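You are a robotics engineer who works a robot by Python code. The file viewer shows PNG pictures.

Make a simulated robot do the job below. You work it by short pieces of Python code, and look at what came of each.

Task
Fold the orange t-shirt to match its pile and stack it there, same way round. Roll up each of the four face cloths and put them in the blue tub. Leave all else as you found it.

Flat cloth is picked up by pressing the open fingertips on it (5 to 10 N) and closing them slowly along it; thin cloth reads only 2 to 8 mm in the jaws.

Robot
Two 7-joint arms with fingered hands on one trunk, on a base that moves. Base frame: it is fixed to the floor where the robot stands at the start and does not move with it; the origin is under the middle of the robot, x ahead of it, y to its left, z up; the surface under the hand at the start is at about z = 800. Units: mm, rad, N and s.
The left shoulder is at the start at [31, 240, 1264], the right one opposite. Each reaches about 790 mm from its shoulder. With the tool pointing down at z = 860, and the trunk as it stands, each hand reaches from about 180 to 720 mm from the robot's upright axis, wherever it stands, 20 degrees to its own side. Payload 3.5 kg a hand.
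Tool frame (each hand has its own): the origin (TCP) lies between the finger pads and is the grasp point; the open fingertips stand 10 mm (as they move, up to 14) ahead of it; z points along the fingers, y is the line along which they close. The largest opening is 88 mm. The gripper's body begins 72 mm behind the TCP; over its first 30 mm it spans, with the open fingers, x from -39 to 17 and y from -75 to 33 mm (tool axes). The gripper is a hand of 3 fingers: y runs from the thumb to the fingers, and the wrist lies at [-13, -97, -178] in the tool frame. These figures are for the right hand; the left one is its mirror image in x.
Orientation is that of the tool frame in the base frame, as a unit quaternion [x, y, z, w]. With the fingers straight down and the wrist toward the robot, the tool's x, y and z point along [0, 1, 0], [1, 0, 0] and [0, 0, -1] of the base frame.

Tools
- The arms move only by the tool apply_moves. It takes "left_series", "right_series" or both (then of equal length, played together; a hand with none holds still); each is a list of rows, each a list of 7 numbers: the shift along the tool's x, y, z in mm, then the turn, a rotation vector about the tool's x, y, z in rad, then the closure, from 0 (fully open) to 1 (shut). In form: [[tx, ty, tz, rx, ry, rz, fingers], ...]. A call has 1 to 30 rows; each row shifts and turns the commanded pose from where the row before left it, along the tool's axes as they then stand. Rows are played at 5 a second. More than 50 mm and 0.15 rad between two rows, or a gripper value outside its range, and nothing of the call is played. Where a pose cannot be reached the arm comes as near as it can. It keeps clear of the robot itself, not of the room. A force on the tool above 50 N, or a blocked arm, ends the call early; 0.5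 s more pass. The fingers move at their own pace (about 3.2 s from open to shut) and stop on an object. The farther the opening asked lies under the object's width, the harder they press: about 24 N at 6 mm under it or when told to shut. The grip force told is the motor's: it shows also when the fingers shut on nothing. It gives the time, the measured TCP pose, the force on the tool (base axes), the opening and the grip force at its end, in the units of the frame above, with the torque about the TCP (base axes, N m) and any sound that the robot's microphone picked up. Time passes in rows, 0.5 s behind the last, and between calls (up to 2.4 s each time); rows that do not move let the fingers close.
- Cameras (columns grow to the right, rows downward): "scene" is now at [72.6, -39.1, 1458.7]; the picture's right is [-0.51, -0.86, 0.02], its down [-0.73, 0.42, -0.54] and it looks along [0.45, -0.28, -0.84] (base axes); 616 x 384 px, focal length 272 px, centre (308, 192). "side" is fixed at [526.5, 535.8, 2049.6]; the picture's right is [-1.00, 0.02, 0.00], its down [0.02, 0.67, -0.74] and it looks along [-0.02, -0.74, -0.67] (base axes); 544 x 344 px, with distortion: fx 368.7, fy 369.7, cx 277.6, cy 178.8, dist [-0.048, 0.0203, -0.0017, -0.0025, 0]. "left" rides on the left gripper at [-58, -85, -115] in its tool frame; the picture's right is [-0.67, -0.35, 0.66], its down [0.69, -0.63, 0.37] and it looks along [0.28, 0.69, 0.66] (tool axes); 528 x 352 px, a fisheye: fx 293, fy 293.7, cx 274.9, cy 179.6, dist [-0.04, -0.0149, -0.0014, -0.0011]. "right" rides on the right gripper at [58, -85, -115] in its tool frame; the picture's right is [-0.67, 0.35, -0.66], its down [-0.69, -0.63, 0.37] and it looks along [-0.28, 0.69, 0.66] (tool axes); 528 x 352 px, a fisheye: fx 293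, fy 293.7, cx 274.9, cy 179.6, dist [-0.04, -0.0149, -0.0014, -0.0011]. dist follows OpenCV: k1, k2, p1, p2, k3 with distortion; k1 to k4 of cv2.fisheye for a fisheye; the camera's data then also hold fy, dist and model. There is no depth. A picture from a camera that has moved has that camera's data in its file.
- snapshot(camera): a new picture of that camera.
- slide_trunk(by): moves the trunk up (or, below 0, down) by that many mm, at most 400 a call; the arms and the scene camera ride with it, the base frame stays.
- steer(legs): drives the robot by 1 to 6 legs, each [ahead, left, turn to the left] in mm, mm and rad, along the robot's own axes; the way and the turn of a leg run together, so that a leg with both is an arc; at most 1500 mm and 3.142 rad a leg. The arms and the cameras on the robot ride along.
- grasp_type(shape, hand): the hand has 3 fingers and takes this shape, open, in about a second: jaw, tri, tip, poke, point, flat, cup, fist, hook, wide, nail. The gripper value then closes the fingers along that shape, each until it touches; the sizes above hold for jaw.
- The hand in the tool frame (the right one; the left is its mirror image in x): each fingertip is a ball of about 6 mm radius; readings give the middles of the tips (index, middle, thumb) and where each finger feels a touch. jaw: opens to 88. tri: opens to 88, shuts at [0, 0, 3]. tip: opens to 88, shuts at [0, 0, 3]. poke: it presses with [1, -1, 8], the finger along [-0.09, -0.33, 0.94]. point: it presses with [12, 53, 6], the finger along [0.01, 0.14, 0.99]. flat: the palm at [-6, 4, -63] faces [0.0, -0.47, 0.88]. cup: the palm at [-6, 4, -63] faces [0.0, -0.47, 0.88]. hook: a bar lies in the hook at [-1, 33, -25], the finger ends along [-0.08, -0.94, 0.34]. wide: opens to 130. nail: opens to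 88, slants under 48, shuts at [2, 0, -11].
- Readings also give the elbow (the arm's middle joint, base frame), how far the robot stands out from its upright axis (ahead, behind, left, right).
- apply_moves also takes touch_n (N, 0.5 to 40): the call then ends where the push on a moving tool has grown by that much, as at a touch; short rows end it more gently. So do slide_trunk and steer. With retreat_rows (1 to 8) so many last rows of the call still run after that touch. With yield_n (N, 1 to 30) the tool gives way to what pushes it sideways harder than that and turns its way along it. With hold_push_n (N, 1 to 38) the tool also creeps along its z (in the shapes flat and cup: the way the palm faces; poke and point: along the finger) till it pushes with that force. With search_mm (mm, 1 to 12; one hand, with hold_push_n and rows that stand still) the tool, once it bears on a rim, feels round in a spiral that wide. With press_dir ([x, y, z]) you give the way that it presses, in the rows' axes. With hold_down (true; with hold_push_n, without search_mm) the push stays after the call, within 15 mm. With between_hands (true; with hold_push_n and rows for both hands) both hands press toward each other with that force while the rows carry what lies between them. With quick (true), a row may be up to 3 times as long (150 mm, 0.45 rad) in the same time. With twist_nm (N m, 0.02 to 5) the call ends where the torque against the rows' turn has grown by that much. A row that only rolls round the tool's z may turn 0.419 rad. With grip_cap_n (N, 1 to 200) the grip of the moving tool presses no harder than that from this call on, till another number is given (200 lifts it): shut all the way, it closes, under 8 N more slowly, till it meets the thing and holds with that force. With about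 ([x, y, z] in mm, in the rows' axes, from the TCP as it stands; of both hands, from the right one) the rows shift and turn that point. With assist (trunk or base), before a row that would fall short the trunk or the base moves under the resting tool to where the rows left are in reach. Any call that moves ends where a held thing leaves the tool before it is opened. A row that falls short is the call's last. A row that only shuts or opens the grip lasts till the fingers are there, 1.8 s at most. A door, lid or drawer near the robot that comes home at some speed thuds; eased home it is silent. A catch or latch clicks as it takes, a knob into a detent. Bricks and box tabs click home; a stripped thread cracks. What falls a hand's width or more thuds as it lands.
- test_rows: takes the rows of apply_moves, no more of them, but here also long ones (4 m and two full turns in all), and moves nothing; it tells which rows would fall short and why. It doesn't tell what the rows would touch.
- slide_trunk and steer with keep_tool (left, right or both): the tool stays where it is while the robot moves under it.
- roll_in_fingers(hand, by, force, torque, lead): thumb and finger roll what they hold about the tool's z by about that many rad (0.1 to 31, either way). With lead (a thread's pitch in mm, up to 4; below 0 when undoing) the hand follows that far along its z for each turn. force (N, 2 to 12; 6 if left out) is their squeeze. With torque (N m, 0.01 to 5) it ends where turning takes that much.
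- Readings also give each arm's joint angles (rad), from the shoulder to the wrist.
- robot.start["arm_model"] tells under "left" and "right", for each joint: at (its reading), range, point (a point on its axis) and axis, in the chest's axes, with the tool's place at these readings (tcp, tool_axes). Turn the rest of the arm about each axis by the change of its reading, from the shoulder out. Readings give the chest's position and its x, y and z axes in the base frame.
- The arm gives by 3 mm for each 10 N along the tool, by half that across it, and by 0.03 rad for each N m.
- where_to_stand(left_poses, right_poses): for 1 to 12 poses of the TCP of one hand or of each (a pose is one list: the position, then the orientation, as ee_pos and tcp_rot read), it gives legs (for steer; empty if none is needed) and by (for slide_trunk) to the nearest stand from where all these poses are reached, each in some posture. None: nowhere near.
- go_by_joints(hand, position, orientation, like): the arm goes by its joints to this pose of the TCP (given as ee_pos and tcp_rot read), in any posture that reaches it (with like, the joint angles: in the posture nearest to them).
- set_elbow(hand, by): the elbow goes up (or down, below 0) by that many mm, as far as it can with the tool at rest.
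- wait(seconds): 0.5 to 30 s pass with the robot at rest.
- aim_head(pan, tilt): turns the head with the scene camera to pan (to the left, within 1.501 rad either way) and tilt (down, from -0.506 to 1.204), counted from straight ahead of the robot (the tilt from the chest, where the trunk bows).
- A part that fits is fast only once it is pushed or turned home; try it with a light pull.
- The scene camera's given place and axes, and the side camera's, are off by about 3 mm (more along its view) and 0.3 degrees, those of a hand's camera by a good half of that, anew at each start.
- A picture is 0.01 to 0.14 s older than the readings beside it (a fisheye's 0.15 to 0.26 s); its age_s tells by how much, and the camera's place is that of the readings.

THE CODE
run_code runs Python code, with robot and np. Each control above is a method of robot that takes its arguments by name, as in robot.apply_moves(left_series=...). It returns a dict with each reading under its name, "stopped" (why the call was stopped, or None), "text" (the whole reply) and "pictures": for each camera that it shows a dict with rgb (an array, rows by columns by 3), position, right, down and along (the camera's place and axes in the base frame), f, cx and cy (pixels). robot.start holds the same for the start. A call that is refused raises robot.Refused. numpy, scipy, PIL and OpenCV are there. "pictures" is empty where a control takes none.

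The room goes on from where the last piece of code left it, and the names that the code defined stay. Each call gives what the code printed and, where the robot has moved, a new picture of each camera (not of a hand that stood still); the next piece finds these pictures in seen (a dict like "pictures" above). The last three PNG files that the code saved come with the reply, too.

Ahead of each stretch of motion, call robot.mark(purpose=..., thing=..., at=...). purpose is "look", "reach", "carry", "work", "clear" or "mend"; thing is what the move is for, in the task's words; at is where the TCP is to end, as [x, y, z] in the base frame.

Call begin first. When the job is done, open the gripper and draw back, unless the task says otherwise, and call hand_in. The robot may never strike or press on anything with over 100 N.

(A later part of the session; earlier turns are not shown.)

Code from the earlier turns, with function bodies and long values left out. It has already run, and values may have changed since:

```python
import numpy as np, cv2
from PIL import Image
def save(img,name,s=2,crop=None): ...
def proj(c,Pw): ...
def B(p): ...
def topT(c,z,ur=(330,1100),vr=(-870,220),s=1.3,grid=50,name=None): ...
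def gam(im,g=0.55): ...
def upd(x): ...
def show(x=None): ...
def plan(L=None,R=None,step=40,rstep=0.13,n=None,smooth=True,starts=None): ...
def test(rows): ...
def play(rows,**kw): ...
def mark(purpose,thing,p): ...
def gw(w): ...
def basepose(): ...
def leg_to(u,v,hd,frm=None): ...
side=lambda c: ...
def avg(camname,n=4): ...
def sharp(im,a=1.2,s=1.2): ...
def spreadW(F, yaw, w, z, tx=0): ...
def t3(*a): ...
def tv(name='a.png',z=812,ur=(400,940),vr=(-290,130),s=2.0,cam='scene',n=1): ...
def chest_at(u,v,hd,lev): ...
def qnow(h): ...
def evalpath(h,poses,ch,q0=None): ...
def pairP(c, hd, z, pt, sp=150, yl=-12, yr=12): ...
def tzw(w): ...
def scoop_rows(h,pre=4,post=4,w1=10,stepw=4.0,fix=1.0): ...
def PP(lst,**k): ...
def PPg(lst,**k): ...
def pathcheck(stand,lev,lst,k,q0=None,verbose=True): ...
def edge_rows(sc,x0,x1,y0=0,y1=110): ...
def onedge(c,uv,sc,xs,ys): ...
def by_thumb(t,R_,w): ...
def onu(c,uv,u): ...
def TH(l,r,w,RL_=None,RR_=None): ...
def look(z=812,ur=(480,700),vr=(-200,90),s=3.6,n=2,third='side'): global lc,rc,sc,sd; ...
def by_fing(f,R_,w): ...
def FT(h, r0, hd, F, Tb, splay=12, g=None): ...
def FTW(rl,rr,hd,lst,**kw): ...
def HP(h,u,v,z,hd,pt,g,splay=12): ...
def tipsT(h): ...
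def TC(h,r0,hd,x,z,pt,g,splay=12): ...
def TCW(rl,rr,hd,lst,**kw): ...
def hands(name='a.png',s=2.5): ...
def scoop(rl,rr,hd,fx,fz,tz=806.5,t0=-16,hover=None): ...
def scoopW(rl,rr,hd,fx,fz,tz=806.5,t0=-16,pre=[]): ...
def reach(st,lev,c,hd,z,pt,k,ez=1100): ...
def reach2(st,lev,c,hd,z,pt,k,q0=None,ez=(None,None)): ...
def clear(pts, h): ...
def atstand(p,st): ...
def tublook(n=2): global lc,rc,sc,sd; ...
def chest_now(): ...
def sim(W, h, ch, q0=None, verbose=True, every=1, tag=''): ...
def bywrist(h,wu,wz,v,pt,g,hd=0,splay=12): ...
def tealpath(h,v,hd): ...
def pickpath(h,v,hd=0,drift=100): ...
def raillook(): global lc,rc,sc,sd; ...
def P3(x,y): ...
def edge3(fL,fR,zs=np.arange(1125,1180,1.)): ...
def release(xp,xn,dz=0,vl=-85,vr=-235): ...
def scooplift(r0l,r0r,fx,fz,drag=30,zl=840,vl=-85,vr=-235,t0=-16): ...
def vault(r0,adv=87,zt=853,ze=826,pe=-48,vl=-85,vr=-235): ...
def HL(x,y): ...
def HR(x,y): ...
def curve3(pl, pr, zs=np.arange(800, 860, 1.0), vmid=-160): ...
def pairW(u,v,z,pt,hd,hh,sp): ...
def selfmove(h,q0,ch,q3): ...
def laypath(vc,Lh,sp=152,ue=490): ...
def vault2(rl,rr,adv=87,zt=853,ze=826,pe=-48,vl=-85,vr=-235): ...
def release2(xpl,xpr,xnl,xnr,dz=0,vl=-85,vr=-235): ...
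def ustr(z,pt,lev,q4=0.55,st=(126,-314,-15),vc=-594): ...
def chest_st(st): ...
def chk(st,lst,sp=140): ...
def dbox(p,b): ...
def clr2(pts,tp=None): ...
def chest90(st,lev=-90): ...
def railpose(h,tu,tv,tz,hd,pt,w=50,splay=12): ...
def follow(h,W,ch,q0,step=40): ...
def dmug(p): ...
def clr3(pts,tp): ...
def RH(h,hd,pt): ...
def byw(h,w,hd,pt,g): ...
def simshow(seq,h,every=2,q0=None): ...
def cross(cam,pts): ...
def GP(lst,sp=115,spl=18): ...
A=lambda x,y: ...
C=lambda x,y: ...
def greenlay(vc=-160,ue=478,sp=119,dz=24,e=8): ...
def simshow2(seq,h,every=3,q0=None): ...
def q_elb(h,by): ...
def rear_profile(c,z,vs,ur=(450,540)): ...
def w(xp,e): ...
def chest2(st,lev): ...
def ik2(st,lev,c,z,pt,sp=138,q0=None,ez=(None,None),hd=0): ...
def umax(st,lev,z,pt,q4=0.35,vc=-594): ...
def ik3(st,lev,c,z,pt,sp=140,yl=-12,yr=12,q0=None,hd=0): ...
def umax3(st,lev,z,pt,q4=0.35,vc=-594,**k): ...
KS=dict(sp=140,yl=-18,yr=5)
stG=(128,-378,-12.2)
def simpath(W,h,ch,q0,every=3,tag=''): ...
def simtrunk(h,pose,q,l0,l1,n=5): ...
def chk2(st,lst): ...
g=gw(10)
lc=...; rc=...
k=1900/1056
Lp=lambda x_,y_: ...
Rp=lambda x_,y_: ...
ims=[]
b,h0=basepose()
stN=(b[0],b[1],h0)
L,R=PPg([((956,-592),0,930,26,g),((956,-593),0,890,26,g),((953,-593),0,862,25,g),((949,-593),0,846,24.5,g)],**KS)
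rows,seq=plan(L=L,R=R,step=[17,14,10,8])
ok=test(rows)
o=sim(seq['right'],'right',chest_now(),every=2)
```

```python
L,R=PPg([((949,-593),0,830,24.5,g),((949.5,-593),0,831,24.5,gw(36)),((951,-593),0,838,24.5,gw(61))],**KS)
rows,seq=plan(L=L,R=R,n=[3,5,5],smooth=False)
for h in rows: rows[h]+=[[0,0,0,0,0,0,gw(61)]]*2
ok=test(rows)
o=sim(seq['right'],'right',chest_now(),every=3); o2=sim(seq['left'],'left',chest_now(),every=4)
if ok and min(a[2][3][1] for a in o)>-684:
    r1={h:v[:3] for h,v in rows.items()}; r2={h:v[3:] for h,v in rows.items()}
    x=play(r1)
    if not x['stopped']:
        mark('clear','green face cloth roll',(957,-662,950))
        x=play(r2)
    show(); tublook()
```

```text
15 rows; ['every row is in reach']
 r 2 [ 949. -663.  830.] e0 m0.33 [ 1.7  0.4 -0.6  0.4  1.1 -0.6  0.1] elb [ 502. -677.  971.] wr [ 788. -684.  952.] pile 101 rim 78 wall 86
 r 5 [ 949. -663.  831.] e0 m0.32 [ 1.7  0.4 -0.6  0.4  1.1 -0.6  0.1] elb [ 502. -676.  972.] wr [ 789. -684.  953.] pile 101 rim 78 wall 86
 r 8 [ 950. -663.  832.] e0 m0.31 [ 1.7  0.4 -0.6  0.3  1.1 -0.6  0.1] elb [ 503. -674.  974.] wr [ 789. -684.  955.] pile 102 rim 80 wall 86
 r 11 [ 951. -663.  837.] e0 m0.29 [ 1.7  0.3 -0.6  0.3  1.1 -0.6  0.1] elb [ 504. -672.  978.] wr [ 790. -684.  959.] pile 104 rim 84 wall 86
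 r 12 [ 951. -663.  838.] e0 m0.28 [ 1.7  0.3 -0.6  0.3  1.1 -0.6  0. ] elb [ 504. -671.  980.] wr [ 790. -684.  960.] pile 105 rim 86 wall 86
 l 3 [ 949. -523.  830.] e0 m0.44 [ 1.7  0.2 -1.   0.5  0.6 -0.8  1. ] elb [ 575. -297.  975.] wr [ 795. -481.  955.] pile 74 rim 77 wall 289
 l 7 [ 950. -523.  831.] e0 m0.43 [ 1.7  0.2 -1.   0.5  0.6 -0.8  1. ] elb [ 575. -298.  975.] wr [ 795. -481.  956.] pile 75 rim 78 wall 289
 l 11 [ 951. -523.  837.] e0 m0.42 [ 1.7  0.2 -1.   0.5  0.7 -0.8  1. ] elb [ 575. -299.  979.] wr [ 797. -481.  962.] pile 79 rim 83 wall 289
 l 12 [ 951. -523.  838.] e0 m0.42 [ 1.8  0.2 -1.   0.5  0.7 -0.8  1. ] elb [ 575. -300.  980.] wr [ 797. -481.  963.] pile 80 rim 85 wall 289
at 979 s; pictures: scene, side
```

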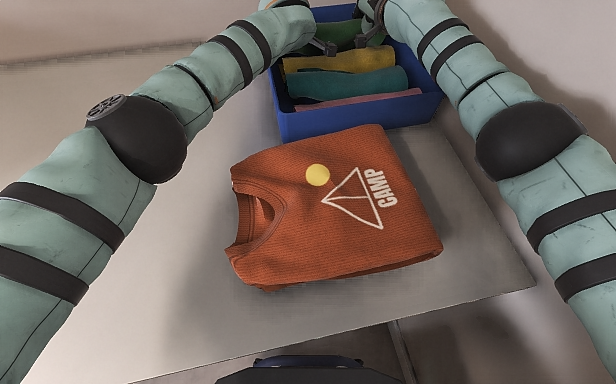

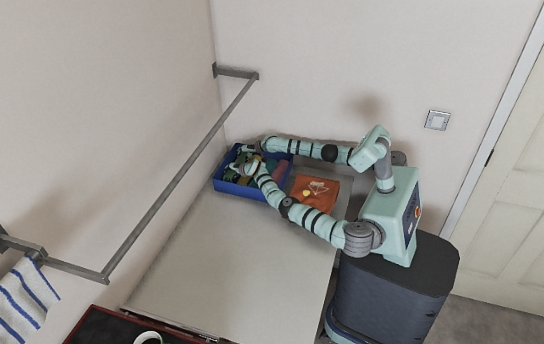

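```python
print([round(a[2][3][1]) for a in o])
r1={h:v[:3] for h,v in rows.items()}; r2={h:v[3:] for h,v in rows.items()}
x=play(r1)
if not x['stopped']:
    mark('clear','green face cloth roll',(957,-662,950))
    x=play(r2)
show(); tublook()
```

```text
[-685, -681, -677, -676, -676, -676, -675, -675, -674, -673, -673, -672, -671]
t 984.4 stopped: None
left p [ 952.  -523.   837.4] y [ 0.87 -0.31  0.39] z [ 0.41 -0.   -0.91] F [ 1.5 -0.2  0.3] w 61.8 f 0.1 elb [ 570. -299.  982.] q [1.747, 0.216, -0.974, 0.459, 0.667, -0.85, 0.998]
right p [ 952.5 -662.5  838.2] y [0.91 0.09 0.41] z [ 0.41 -0.01 -0.91] F [-4.1 -0.6  0.3] w 60.3 f 0.1 elb [ 501. -656.  994.] q [1.737, 0.307, -0.661, 0.195, 1.187, -0.534, -0.045]
base [ 126. -373.] -11.8 chest [ 194. -390. 1019.] [0.8137, -0.4892, -0.314] [-109.0, 346.0] [920.0, 250.0, 310.0, 300.0]
  > left_mean force: [1.07, -0.69, 0.13]
  > right_mean force: [-4.02, 0.97, 0.32]
  > left joints allow a turn about the tool's z of: [0.349, -0.175]
  > right joints allow a turn about the tool's z of: [0.175, 0.0]
  > stops so far: 1
at 984 s; pictures: scene, right, left, side, b.png, c.png, a.png
```

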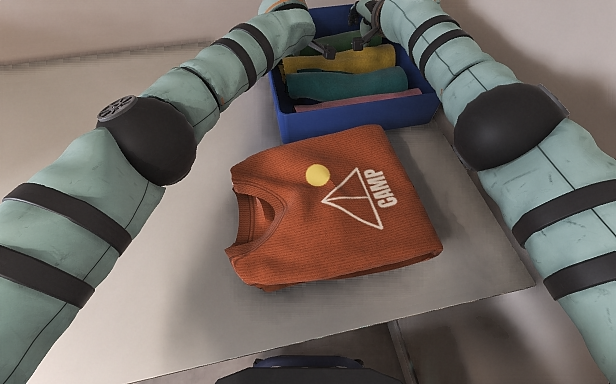

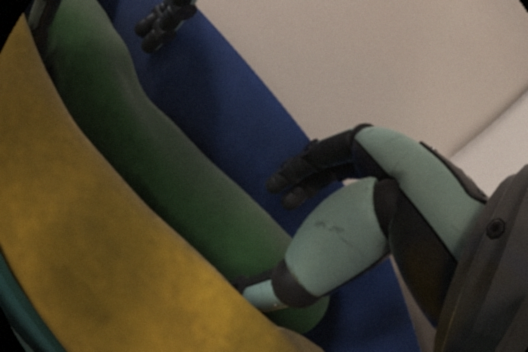

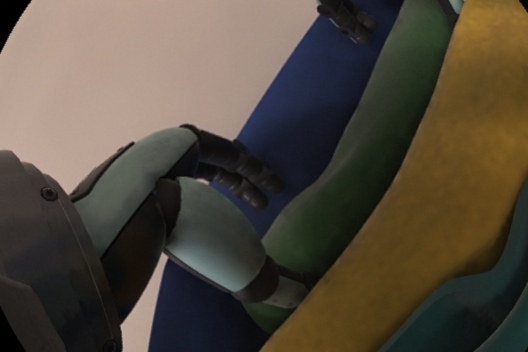

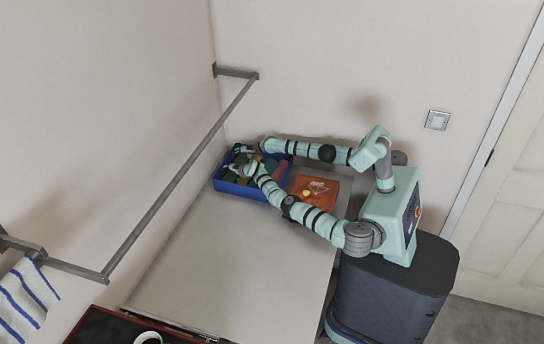

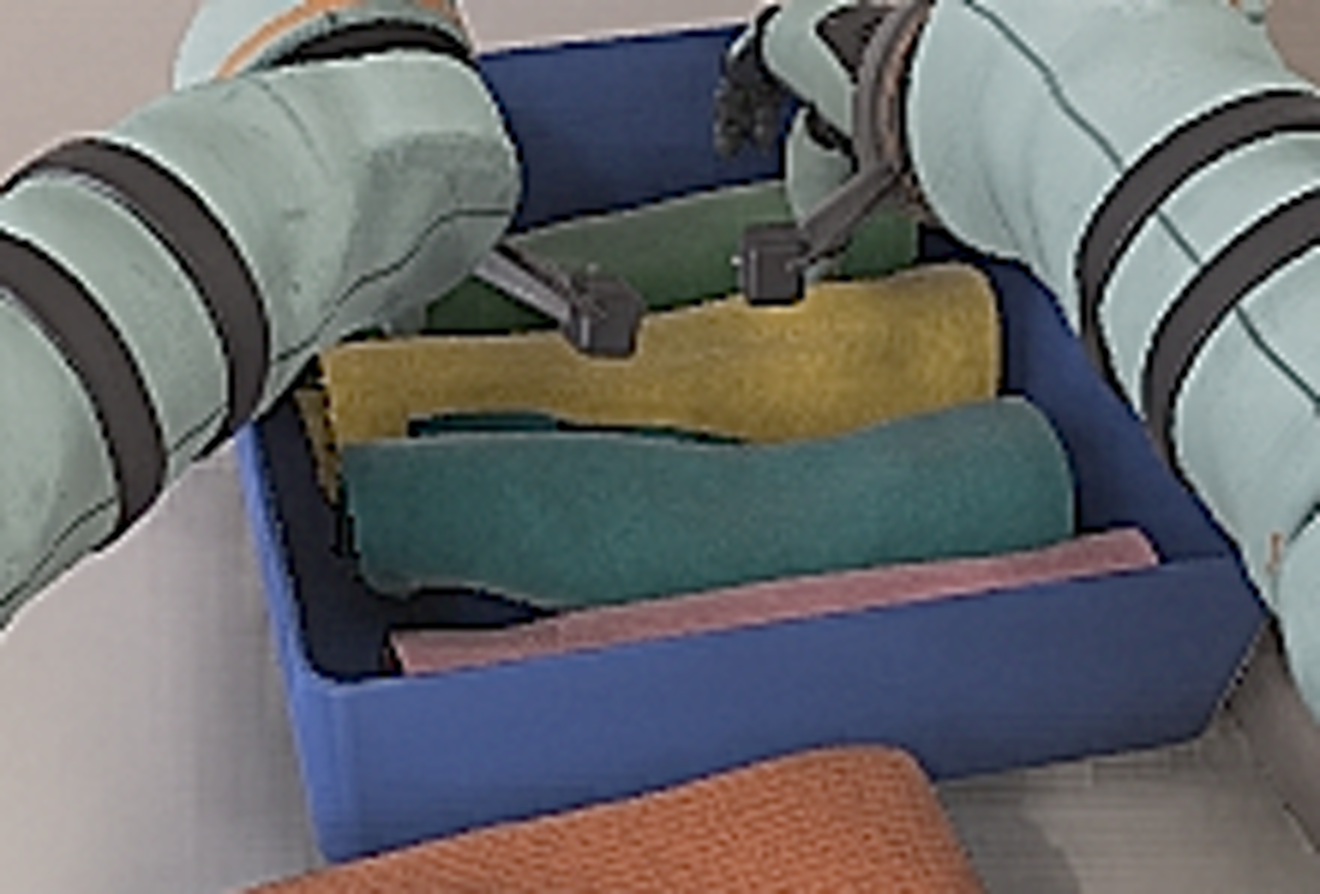

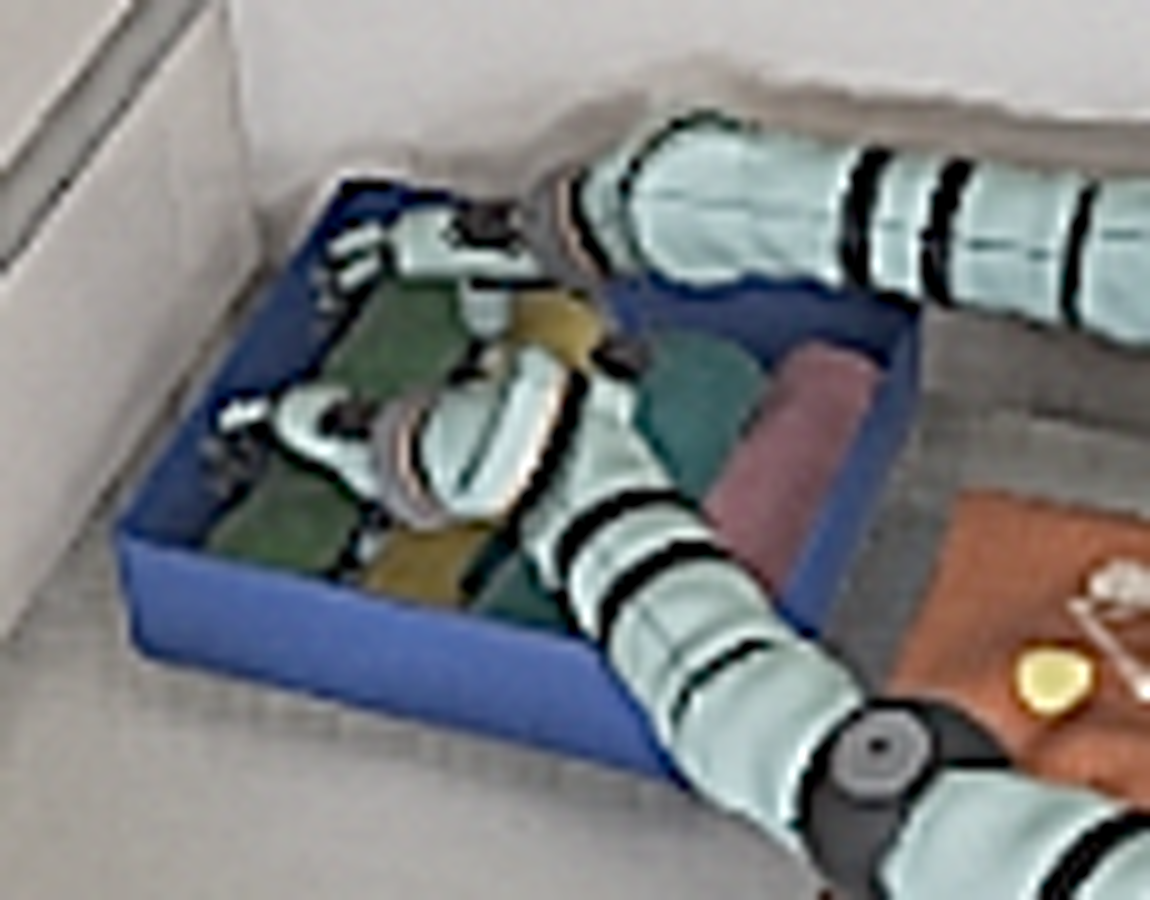

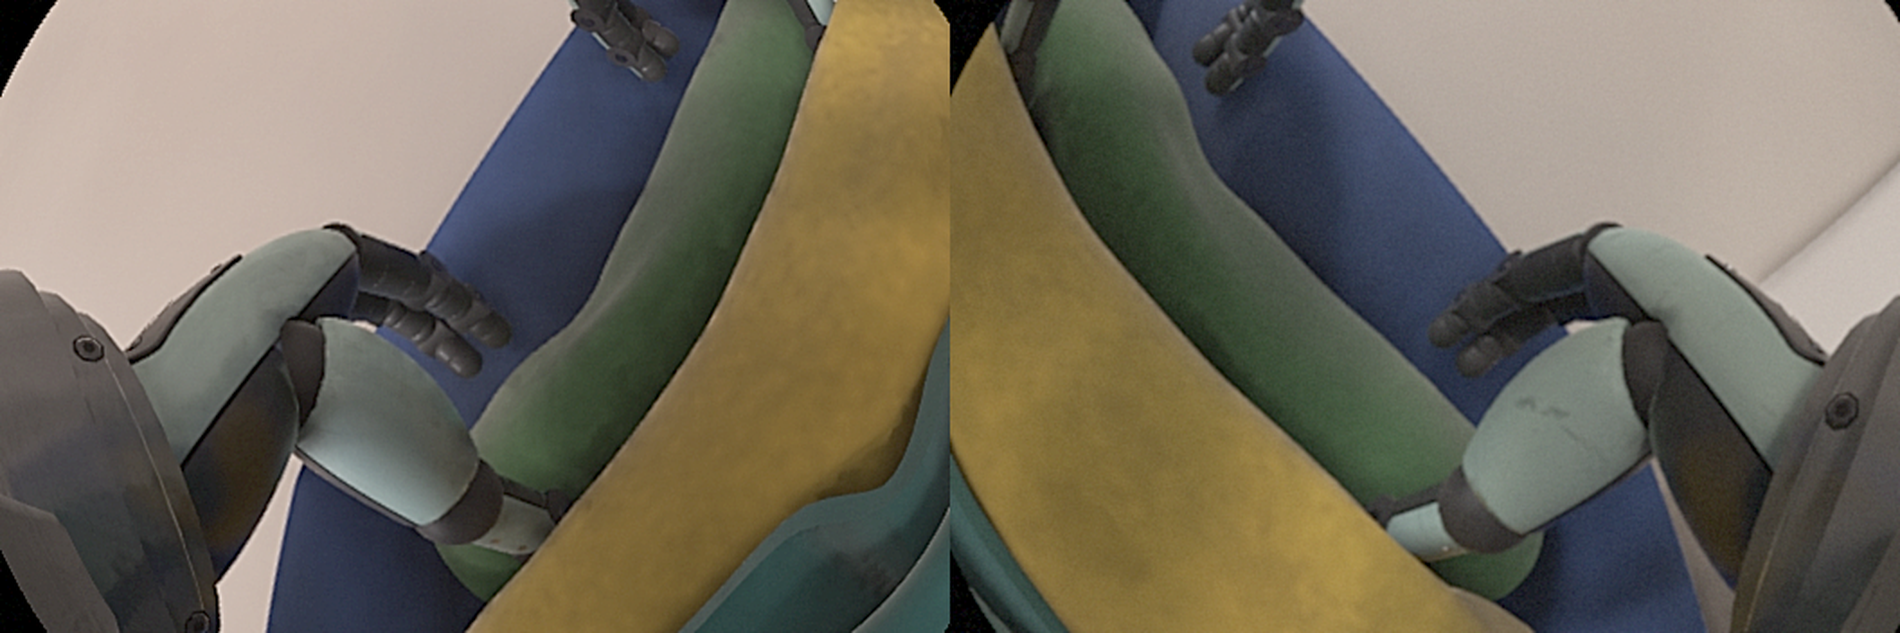

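```python
go=gw(60)
L,R=PPg([((954,-593),0,858,25,go),((957,-592),0,890,26,go),((957,-591),0,945,26,go)],**KS)
rows,seq=plan(L=L,R=R,step=[6,12,20]); ok=test(rows)
o=sim(seq['right'],'right',chest_now(),every=2)
if ok and min(a[2][3][1] for a in o)>-682:
    x=play(rows); show(); tublook(3)
```

```text
10 rows; ['every row is in reach']
 r 1 [ 953. -663.  846.] e0 m0.16 [ 1.7  0.3 -0.8  0.2  1.3 -0.5 -0.1] elb [ 507. -656.  995.] wr [ 792. -684.  967.] pile 108 rim 95 wall 86
 r 3 [ 954. -663.  858.] e0 m0.24 [ 1.7  0.4 -0.8  0.3  1.3 -0.6  0. ] elb [ 506. -667.  995.] wr [ 792. -684.  979.] pile 116 rim 104 wall 86
 r 5 [ 956. -662.  877.] e0 m0.26 [ 1.8  0.4 -0.8  0.3  1.3 -0.6  0.1] elb [ 506. -669. 1003.] wr [ 793. -684.  996.] pile 125 rim 118 wall 86
 r 7 [ 957. -662.  905.] e0 m0.30 [ 1.8  0.4 -0.8  0.3  1.2 -0.6  0.1] elb [ 506. -675. 1014.] wr [ 793. -683. 1023.] pile 135 rim 140 wall 87
 r 9 [ 957. -661.  945.] e0 m0.25 [ 1.9  0.4 -0.8  0.3  1.3 -0.7  0.1] elb [ 507. -667. 1039.] wr [ 793. -682. 1063.] pile 149 rim 175 wall 88
t 987.0 stopped: None
left p [ 956.3 -520.   945.2] y [ 0.86 -0.31  0.41] z [ 0.43 -0.01 -0.9 ] F [ 0.8 -0.1 -1.1] w 61.5 f 0.1 elb [ 577. -291. 1030.] q [1.874, 0.286, -0.862, 0.536, 0.77, -1.028, 0.916]
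right p [ 957.3 -661.   945.7] y [0.9  0.09 0.43] z [ 0.43 -0.   -0.9 ] F [-3.1  0.6  0.7] w 60.0 f 0.1 elb [ 502. -668. 1038.] q [1.855, 0.38, -0.597, 0.309, 1.122, -0.749, 0.12]
base [ 126. -373.] -11.8 chest [ 194. -390. 1019.] [0.8134, -0.4891, -0.3149] [-109.0, 346.0] [920.0, 250.0, 300.0, 300.0]
  > left joints allow a turn about the tool's z of: [0.349, -0.175]
  > right joints allow a turn about the tool's z of: [0.0, 0.0]
  > stops so far: 1
at 987 s; pictures: scene, right, left, side, b.png, c.png, a.png
```

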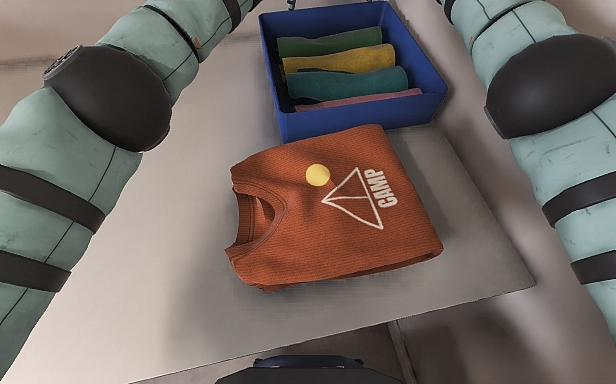

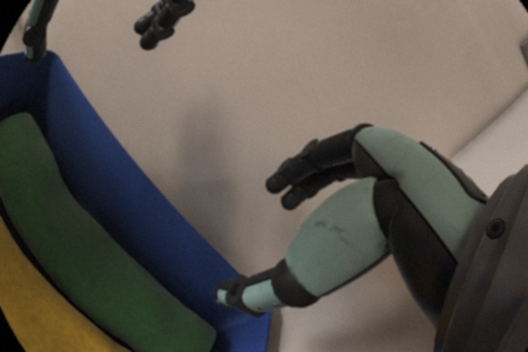

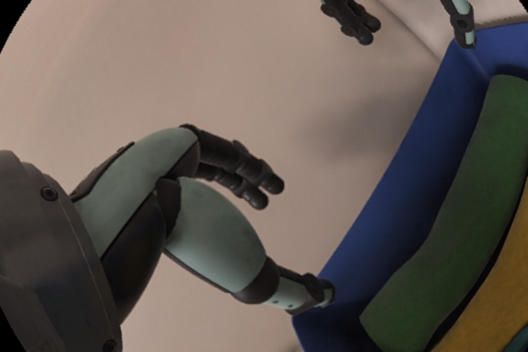

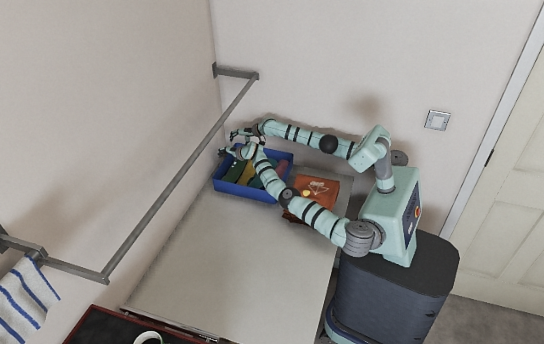

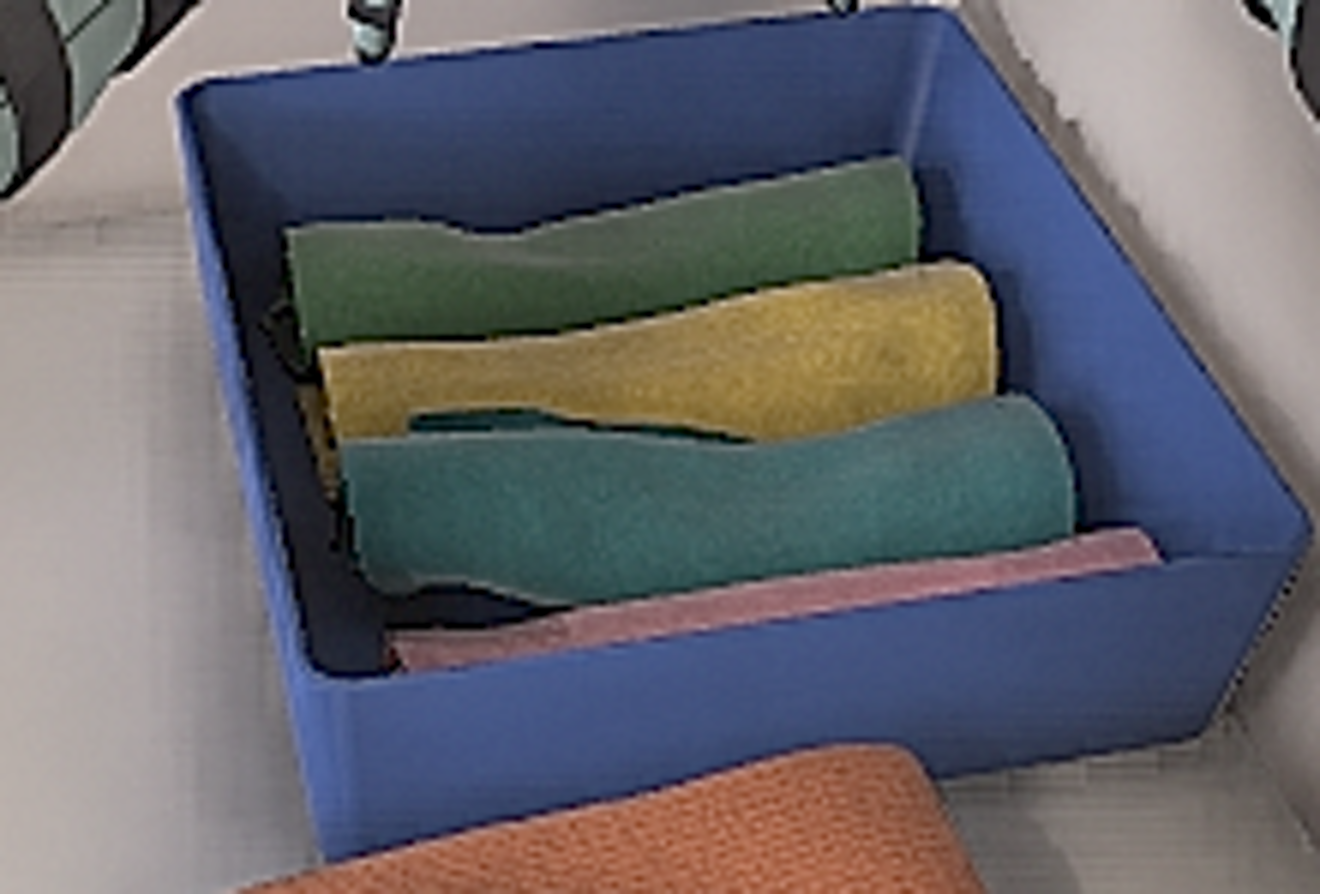

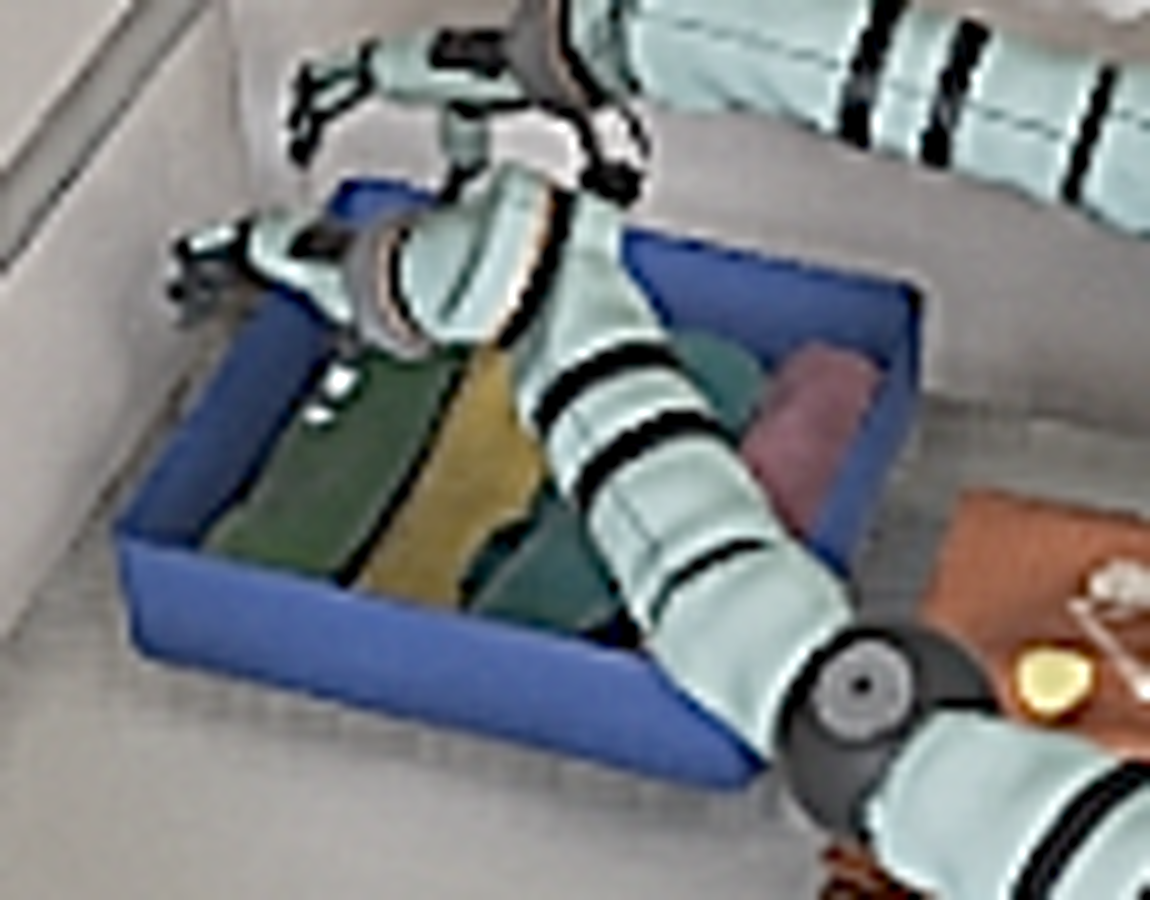

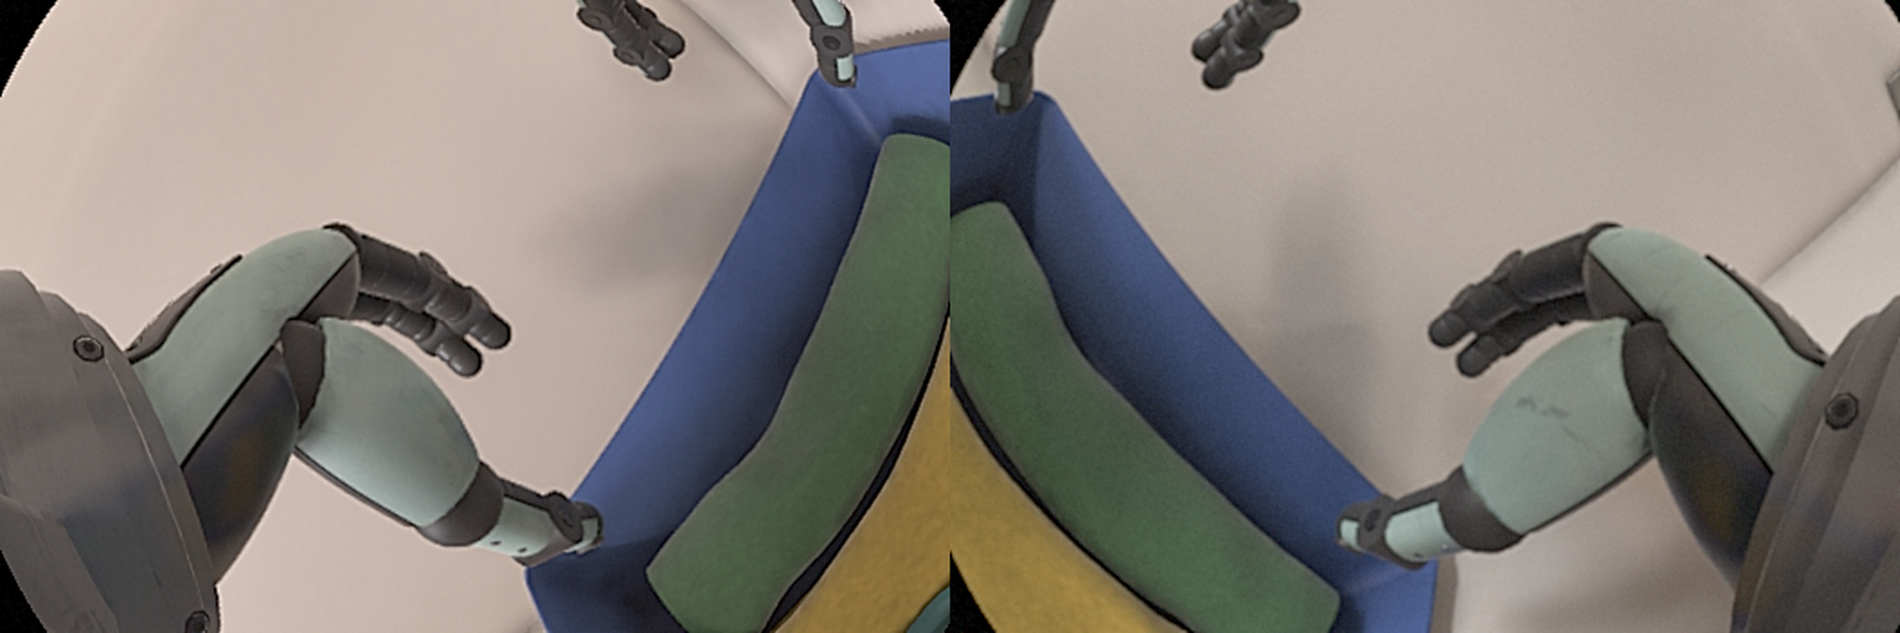

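```python
sc=avg('scene',5); sd=avg('side',5)
s0=robot.start['pictures']['scene']; d0=side(robot.start['pictures']['side'])
d=dict(sc); d['rgb']=gam(sharp(sc['rgb'],.6),0.75); a=topT(d,890,(370,700),(-680,-290),2.2,grid=50)
d=dict(s0); d['rgb']=gam(sharp(s0['rgb'],.6),0.75); b_=topT(d,868,(370,700),(-680,-290),2.2,grid=50)
Image.fromarray(np.hstack([a,b_]).astype(np.uint8)).save('a.png')
save(gam(sharp(sc['rgb'],.6),0.75),'b.png',4.5,(200,0,470,310))
Image.fromarray(np.hstack([gam(sharp(d0['rgb']),0.8),gam(sharp(sd['rgb']),0.8)]).astype(np.uint8)).resize((1904,602),Image.LANCZOS).save('c.png')
```

```text
at 987 s; pictures: a.png, b.png, c.png
```

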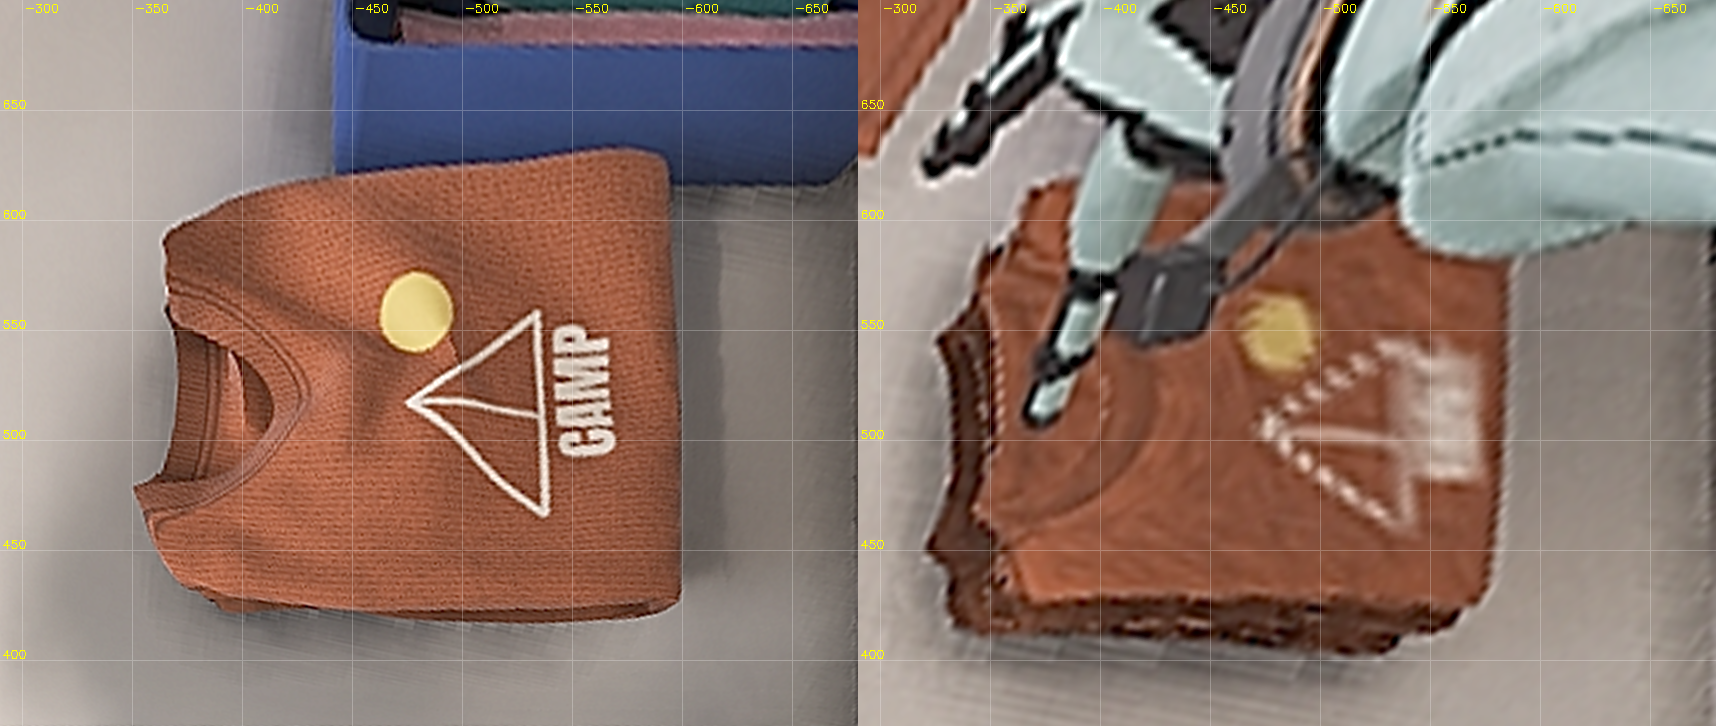

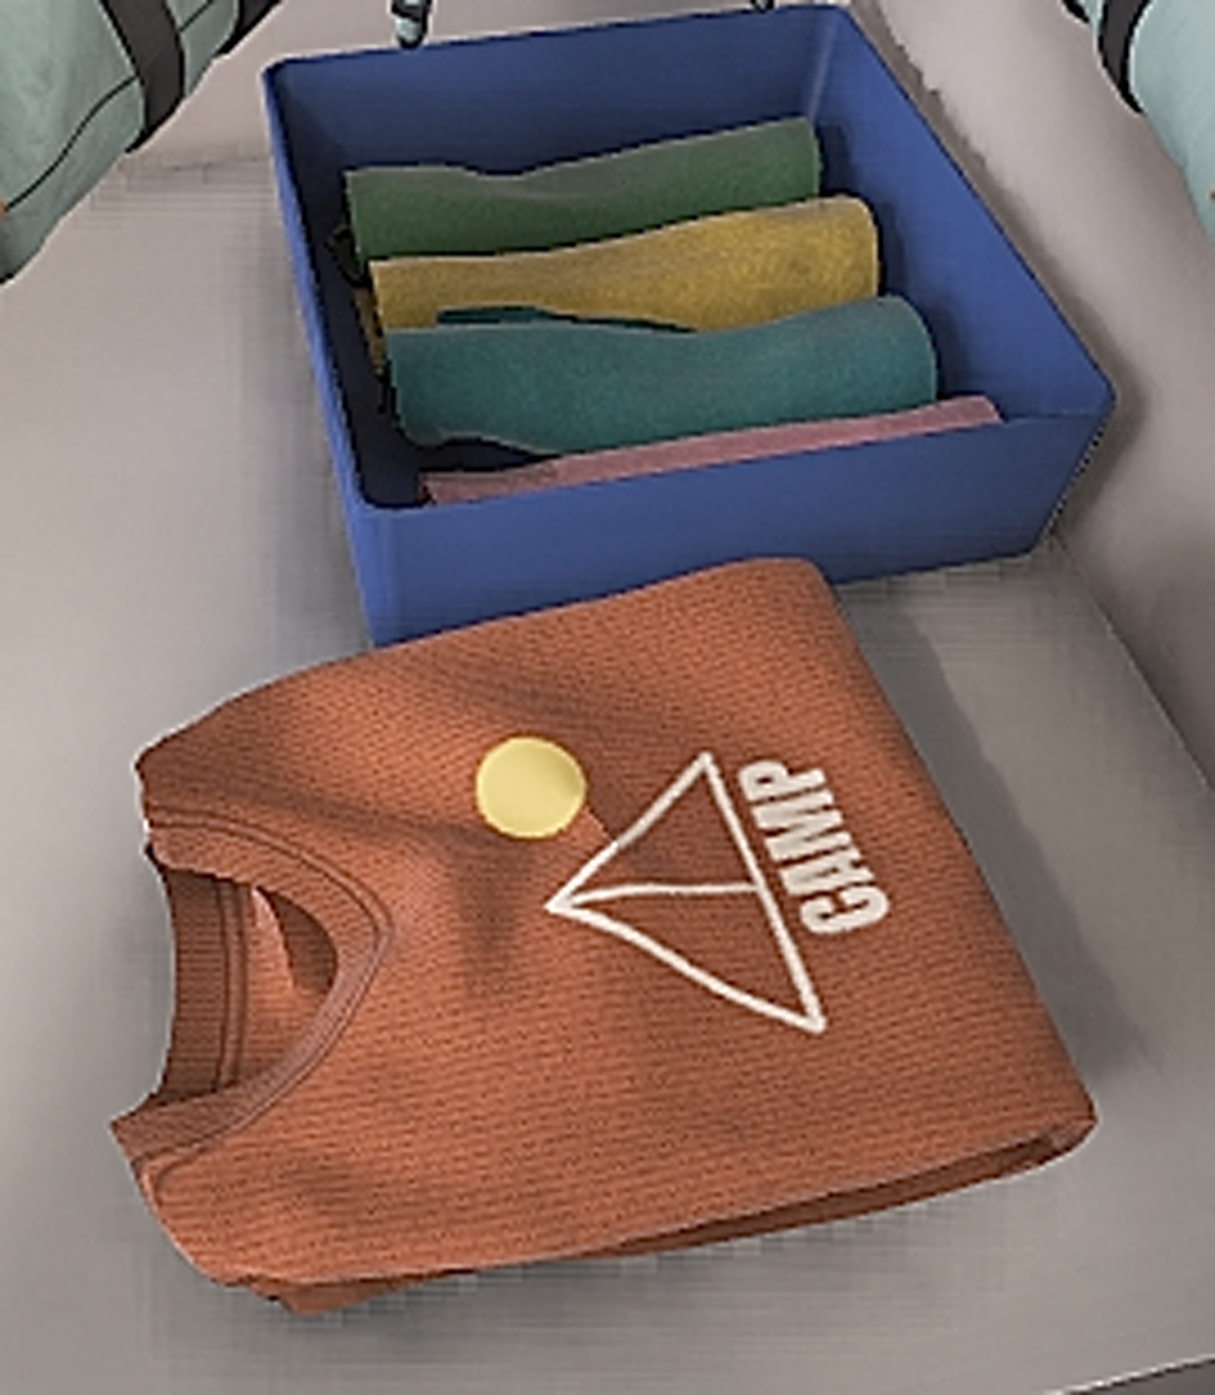

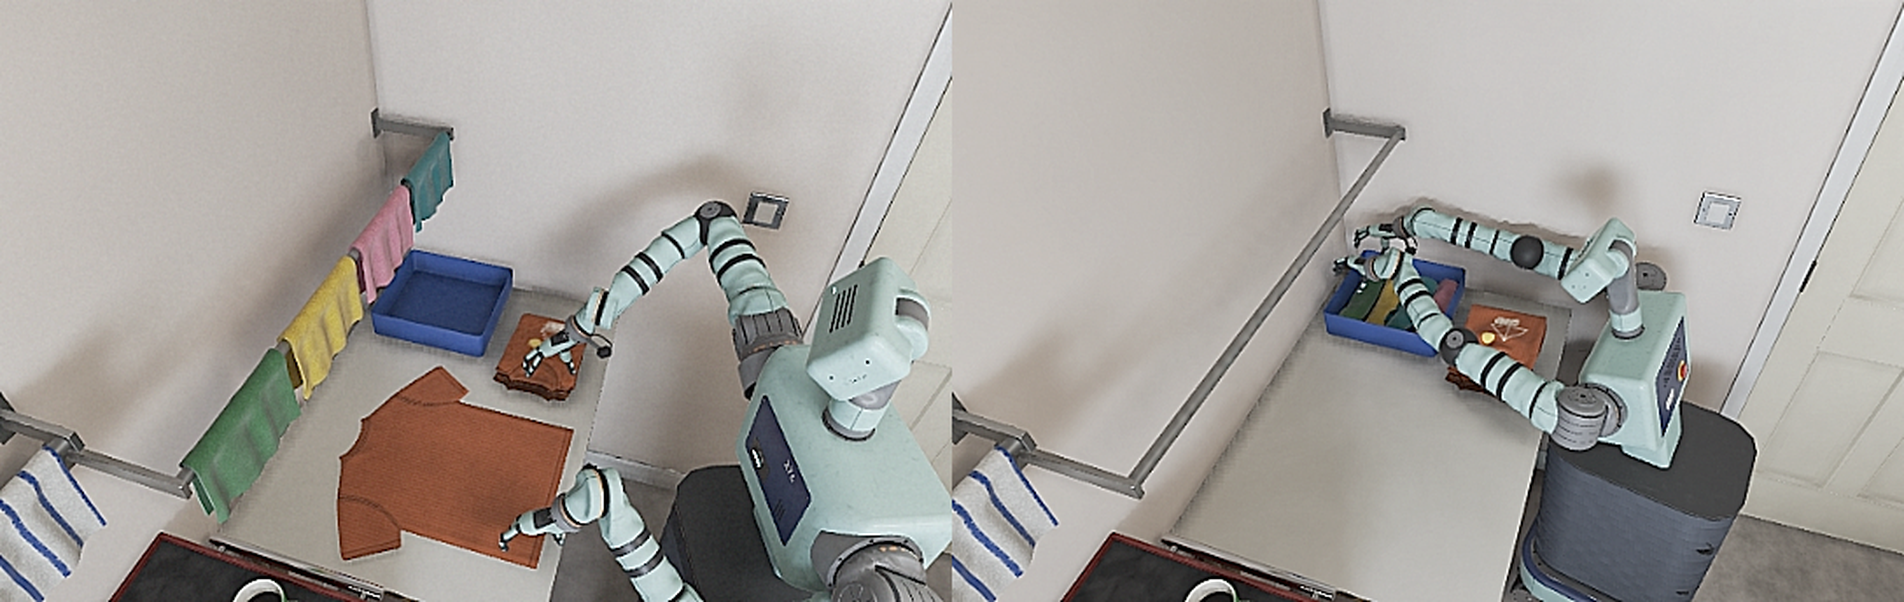

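```python
stE=(-30,-150,0)
mark('clear','blue tub',(640,-300,1040))
x=upd(robot.steer(legs=[leg_to(*stE)])); show()
b,h0=basepose()
L=[HP('left',b[0]+660,b[1]+150,1040,h0,26,0.0)]; R=[HP('right',b[0]+660,b[1]-150,1040,h0,26,0.0)]
rows,seq=plan(L=L,R=R,step=28); ok=test(rows)
oL=simshow2(seq['left'],'left',3); oR=simshow2(seq['right'],'right',3)
```

```text
t 989.5 stopped: None
left p [ 813.8 -128.1  945.6] y [ 0.9  -0.13  0.42] z [ 0.43  0.09 -0.9 ] F [ 0.7 -0.1 -0.6] w 61.5 f 0.3 elb [ 396.   19. 1030.] q [1.876, 0.281, -0.866, 0.529, 0.763, -1.025, 0.916]
right p [ 842.8 -265.4  945.5] y [0.86 0.27 0.44] z [ 0.43  0.09 -0.9 ] F [-1.4  1.1  0.6] w 60.0 f 0.1 elb [ 399. -371. 1033.] q [1.834, 0.396, -0.602, 0.356, 1.108, -0.757, 0.155]
base [ -28. -155.] -0.3 chest [  41. -156. 1019.] [0.8964, -0.3121, -0.3147] [-109.0, 346.0] [920.0, 260.0, 300.0, 300.0]
  > stops so far: 1
9 rows; ['every row is in reach']
l 2 [753. -87. 977.] e0 m0.98 [ 1.7  0.6 -0.8  1.2  0.9 -1.4  1.1] elb [402. 123. 999.] wr [ 591.  -70. 1098.] pile 346 rim 455 wall 700  199
l 5 [ 693.  -46. 1009.] e0 m0.93 [ 1.6  0.8 -0.7  1.6  1.1 -1.6  1.2] elb [385. 188. 997.] wr [ 531.  -21. 1129.] pile 404 rim 528 wall 749  197
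l 8 [ 632.   -5. 1040.] e0 m0.66 [ 1.5  1.  -0.6  1.9  1.3 -1.7  1.3] elb [ 357.  245. 1009.] wr [ 471.   28. 1160.] pile 462 rim 603 wall 798  213
r 2 [ 772. -279.  977.] e0 m1.06 [ 1.6  0.7 -0.6  1.2  1.  -1.2  0.7] elb [ 392. -467.  982.] wr [ 615. -325. 1095.] pile 93 rim 252 wall 303  182
r 5 [ 702. -292. 1008.] e0 m0.95 [ 1.5  0.8 -0.5  1.6  1.1 -1.5  1. ] elb [ 375. -512.  980.] wr [ 543. -331. 1127.] pile 98 rim 298 wall 258  180
r 8 [ 632. -305. 1040.] e0 m0.66 [ 1.5  0.9 -0.5  1.9  1.3 -1.8  1.3] elb [ 359. -545.  996.] wr [ 471. -337. 1159.] pile 121 rim 347 wall 225  197
at 990 s; pictures: scene, right, left, side
```

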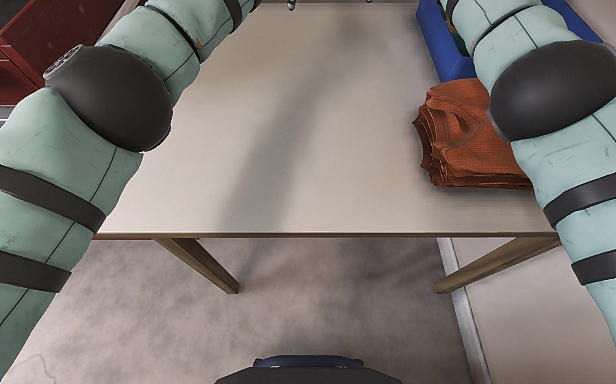

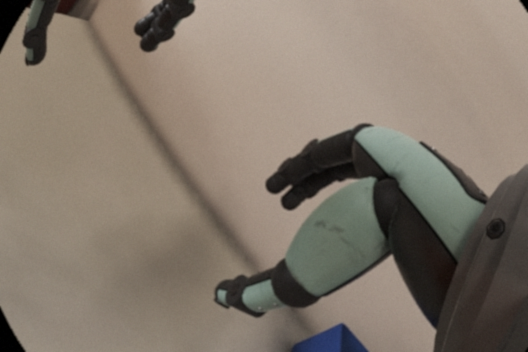

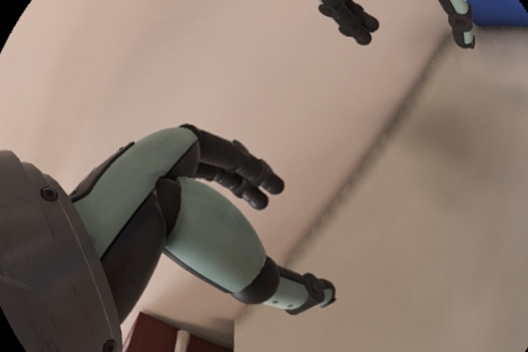

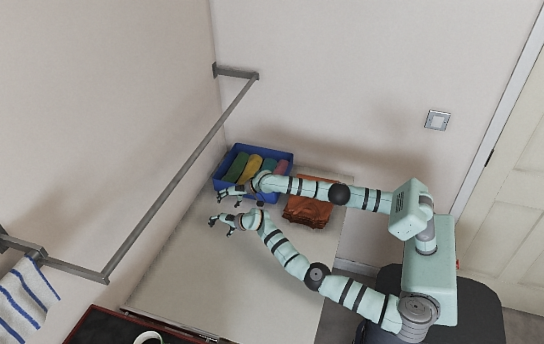

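```python
x=play(rows); show()
sd=avg('side',6); sc=avg('scene',3)
q=proj(side(sd),B([730,-560,850])).round().astype(int)
A=gam(sharp(d0['rgb']),0.75)[q[1]-50:q[1]+50,q[0]-75:q[0]+75]; Bm=gam(sharp(sd['rgb']),0.75)[q[1]-50:q[1]+50,q[0]-75:q[0]+75]
Image.fromarray(np.hstack([A,Bm]).astype(np.uint8)).resize((1950,650),Image.LANCZOS).save('a.png')
A=gam(d0['rgb'],0.8); Bm=gam(sd['rgb'],0.8)
top=np.hstack([A[100:140,415:460],Bm[100:140,415:460]]); bot=np.hstack([A[240:344,0:200],Bm[240:344,0:200]])
Image.fromarray(np.vstack([np.array(Image.fromarray(top.astype(np.uint8)).resize((1600,711),Image.LANCZOS)),np.array(Image.fromarray(bot.astype(np.uint8)).resize((1600,416),Image.LANCZOS))])).save('b.png')
```

```text
t 991.8 stopped: None
left p [ 629.5   -3.  1039.8] y [ 0.88 -0.21  0.43] z [ 0.44 -0.   -0.9 ] F [ 0.6 -1.3 -0.6] w 82.9 f 0.1 elb [ 351.  244. 1008.] q [1.534, 0.981, -0.557, 1.866, 1.29, -1.742, 1.271]
right p [ 627.6 -304.1 1039.2] y [0.88 0.21 0.43] z [ 0.44 -0.   -0.9 ] F [-2.8  0.2  0.9] w 83.2 f 0.1 elb [ 353. -550. 1002.] q [1.524, 0.948, -0.536, 1.871, 1.278, -1.778, 1.279]
base [ -28. -155.] -0.3 chest [  39. -155. 1019.] [0.8968, -0.3127, -0.3131] [-109.0, 346.0] [710.0, 260.0, 480.0, 470.0]
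  > left joints allow a turn about the tool's z of: [2.443, -1.047]
  > right joints allow a turn about the tool's z of: [1.047, -2.443]
  > stops so far: 1
at 992 s; pictures: scene, right, left, side, a.png, b.png
```

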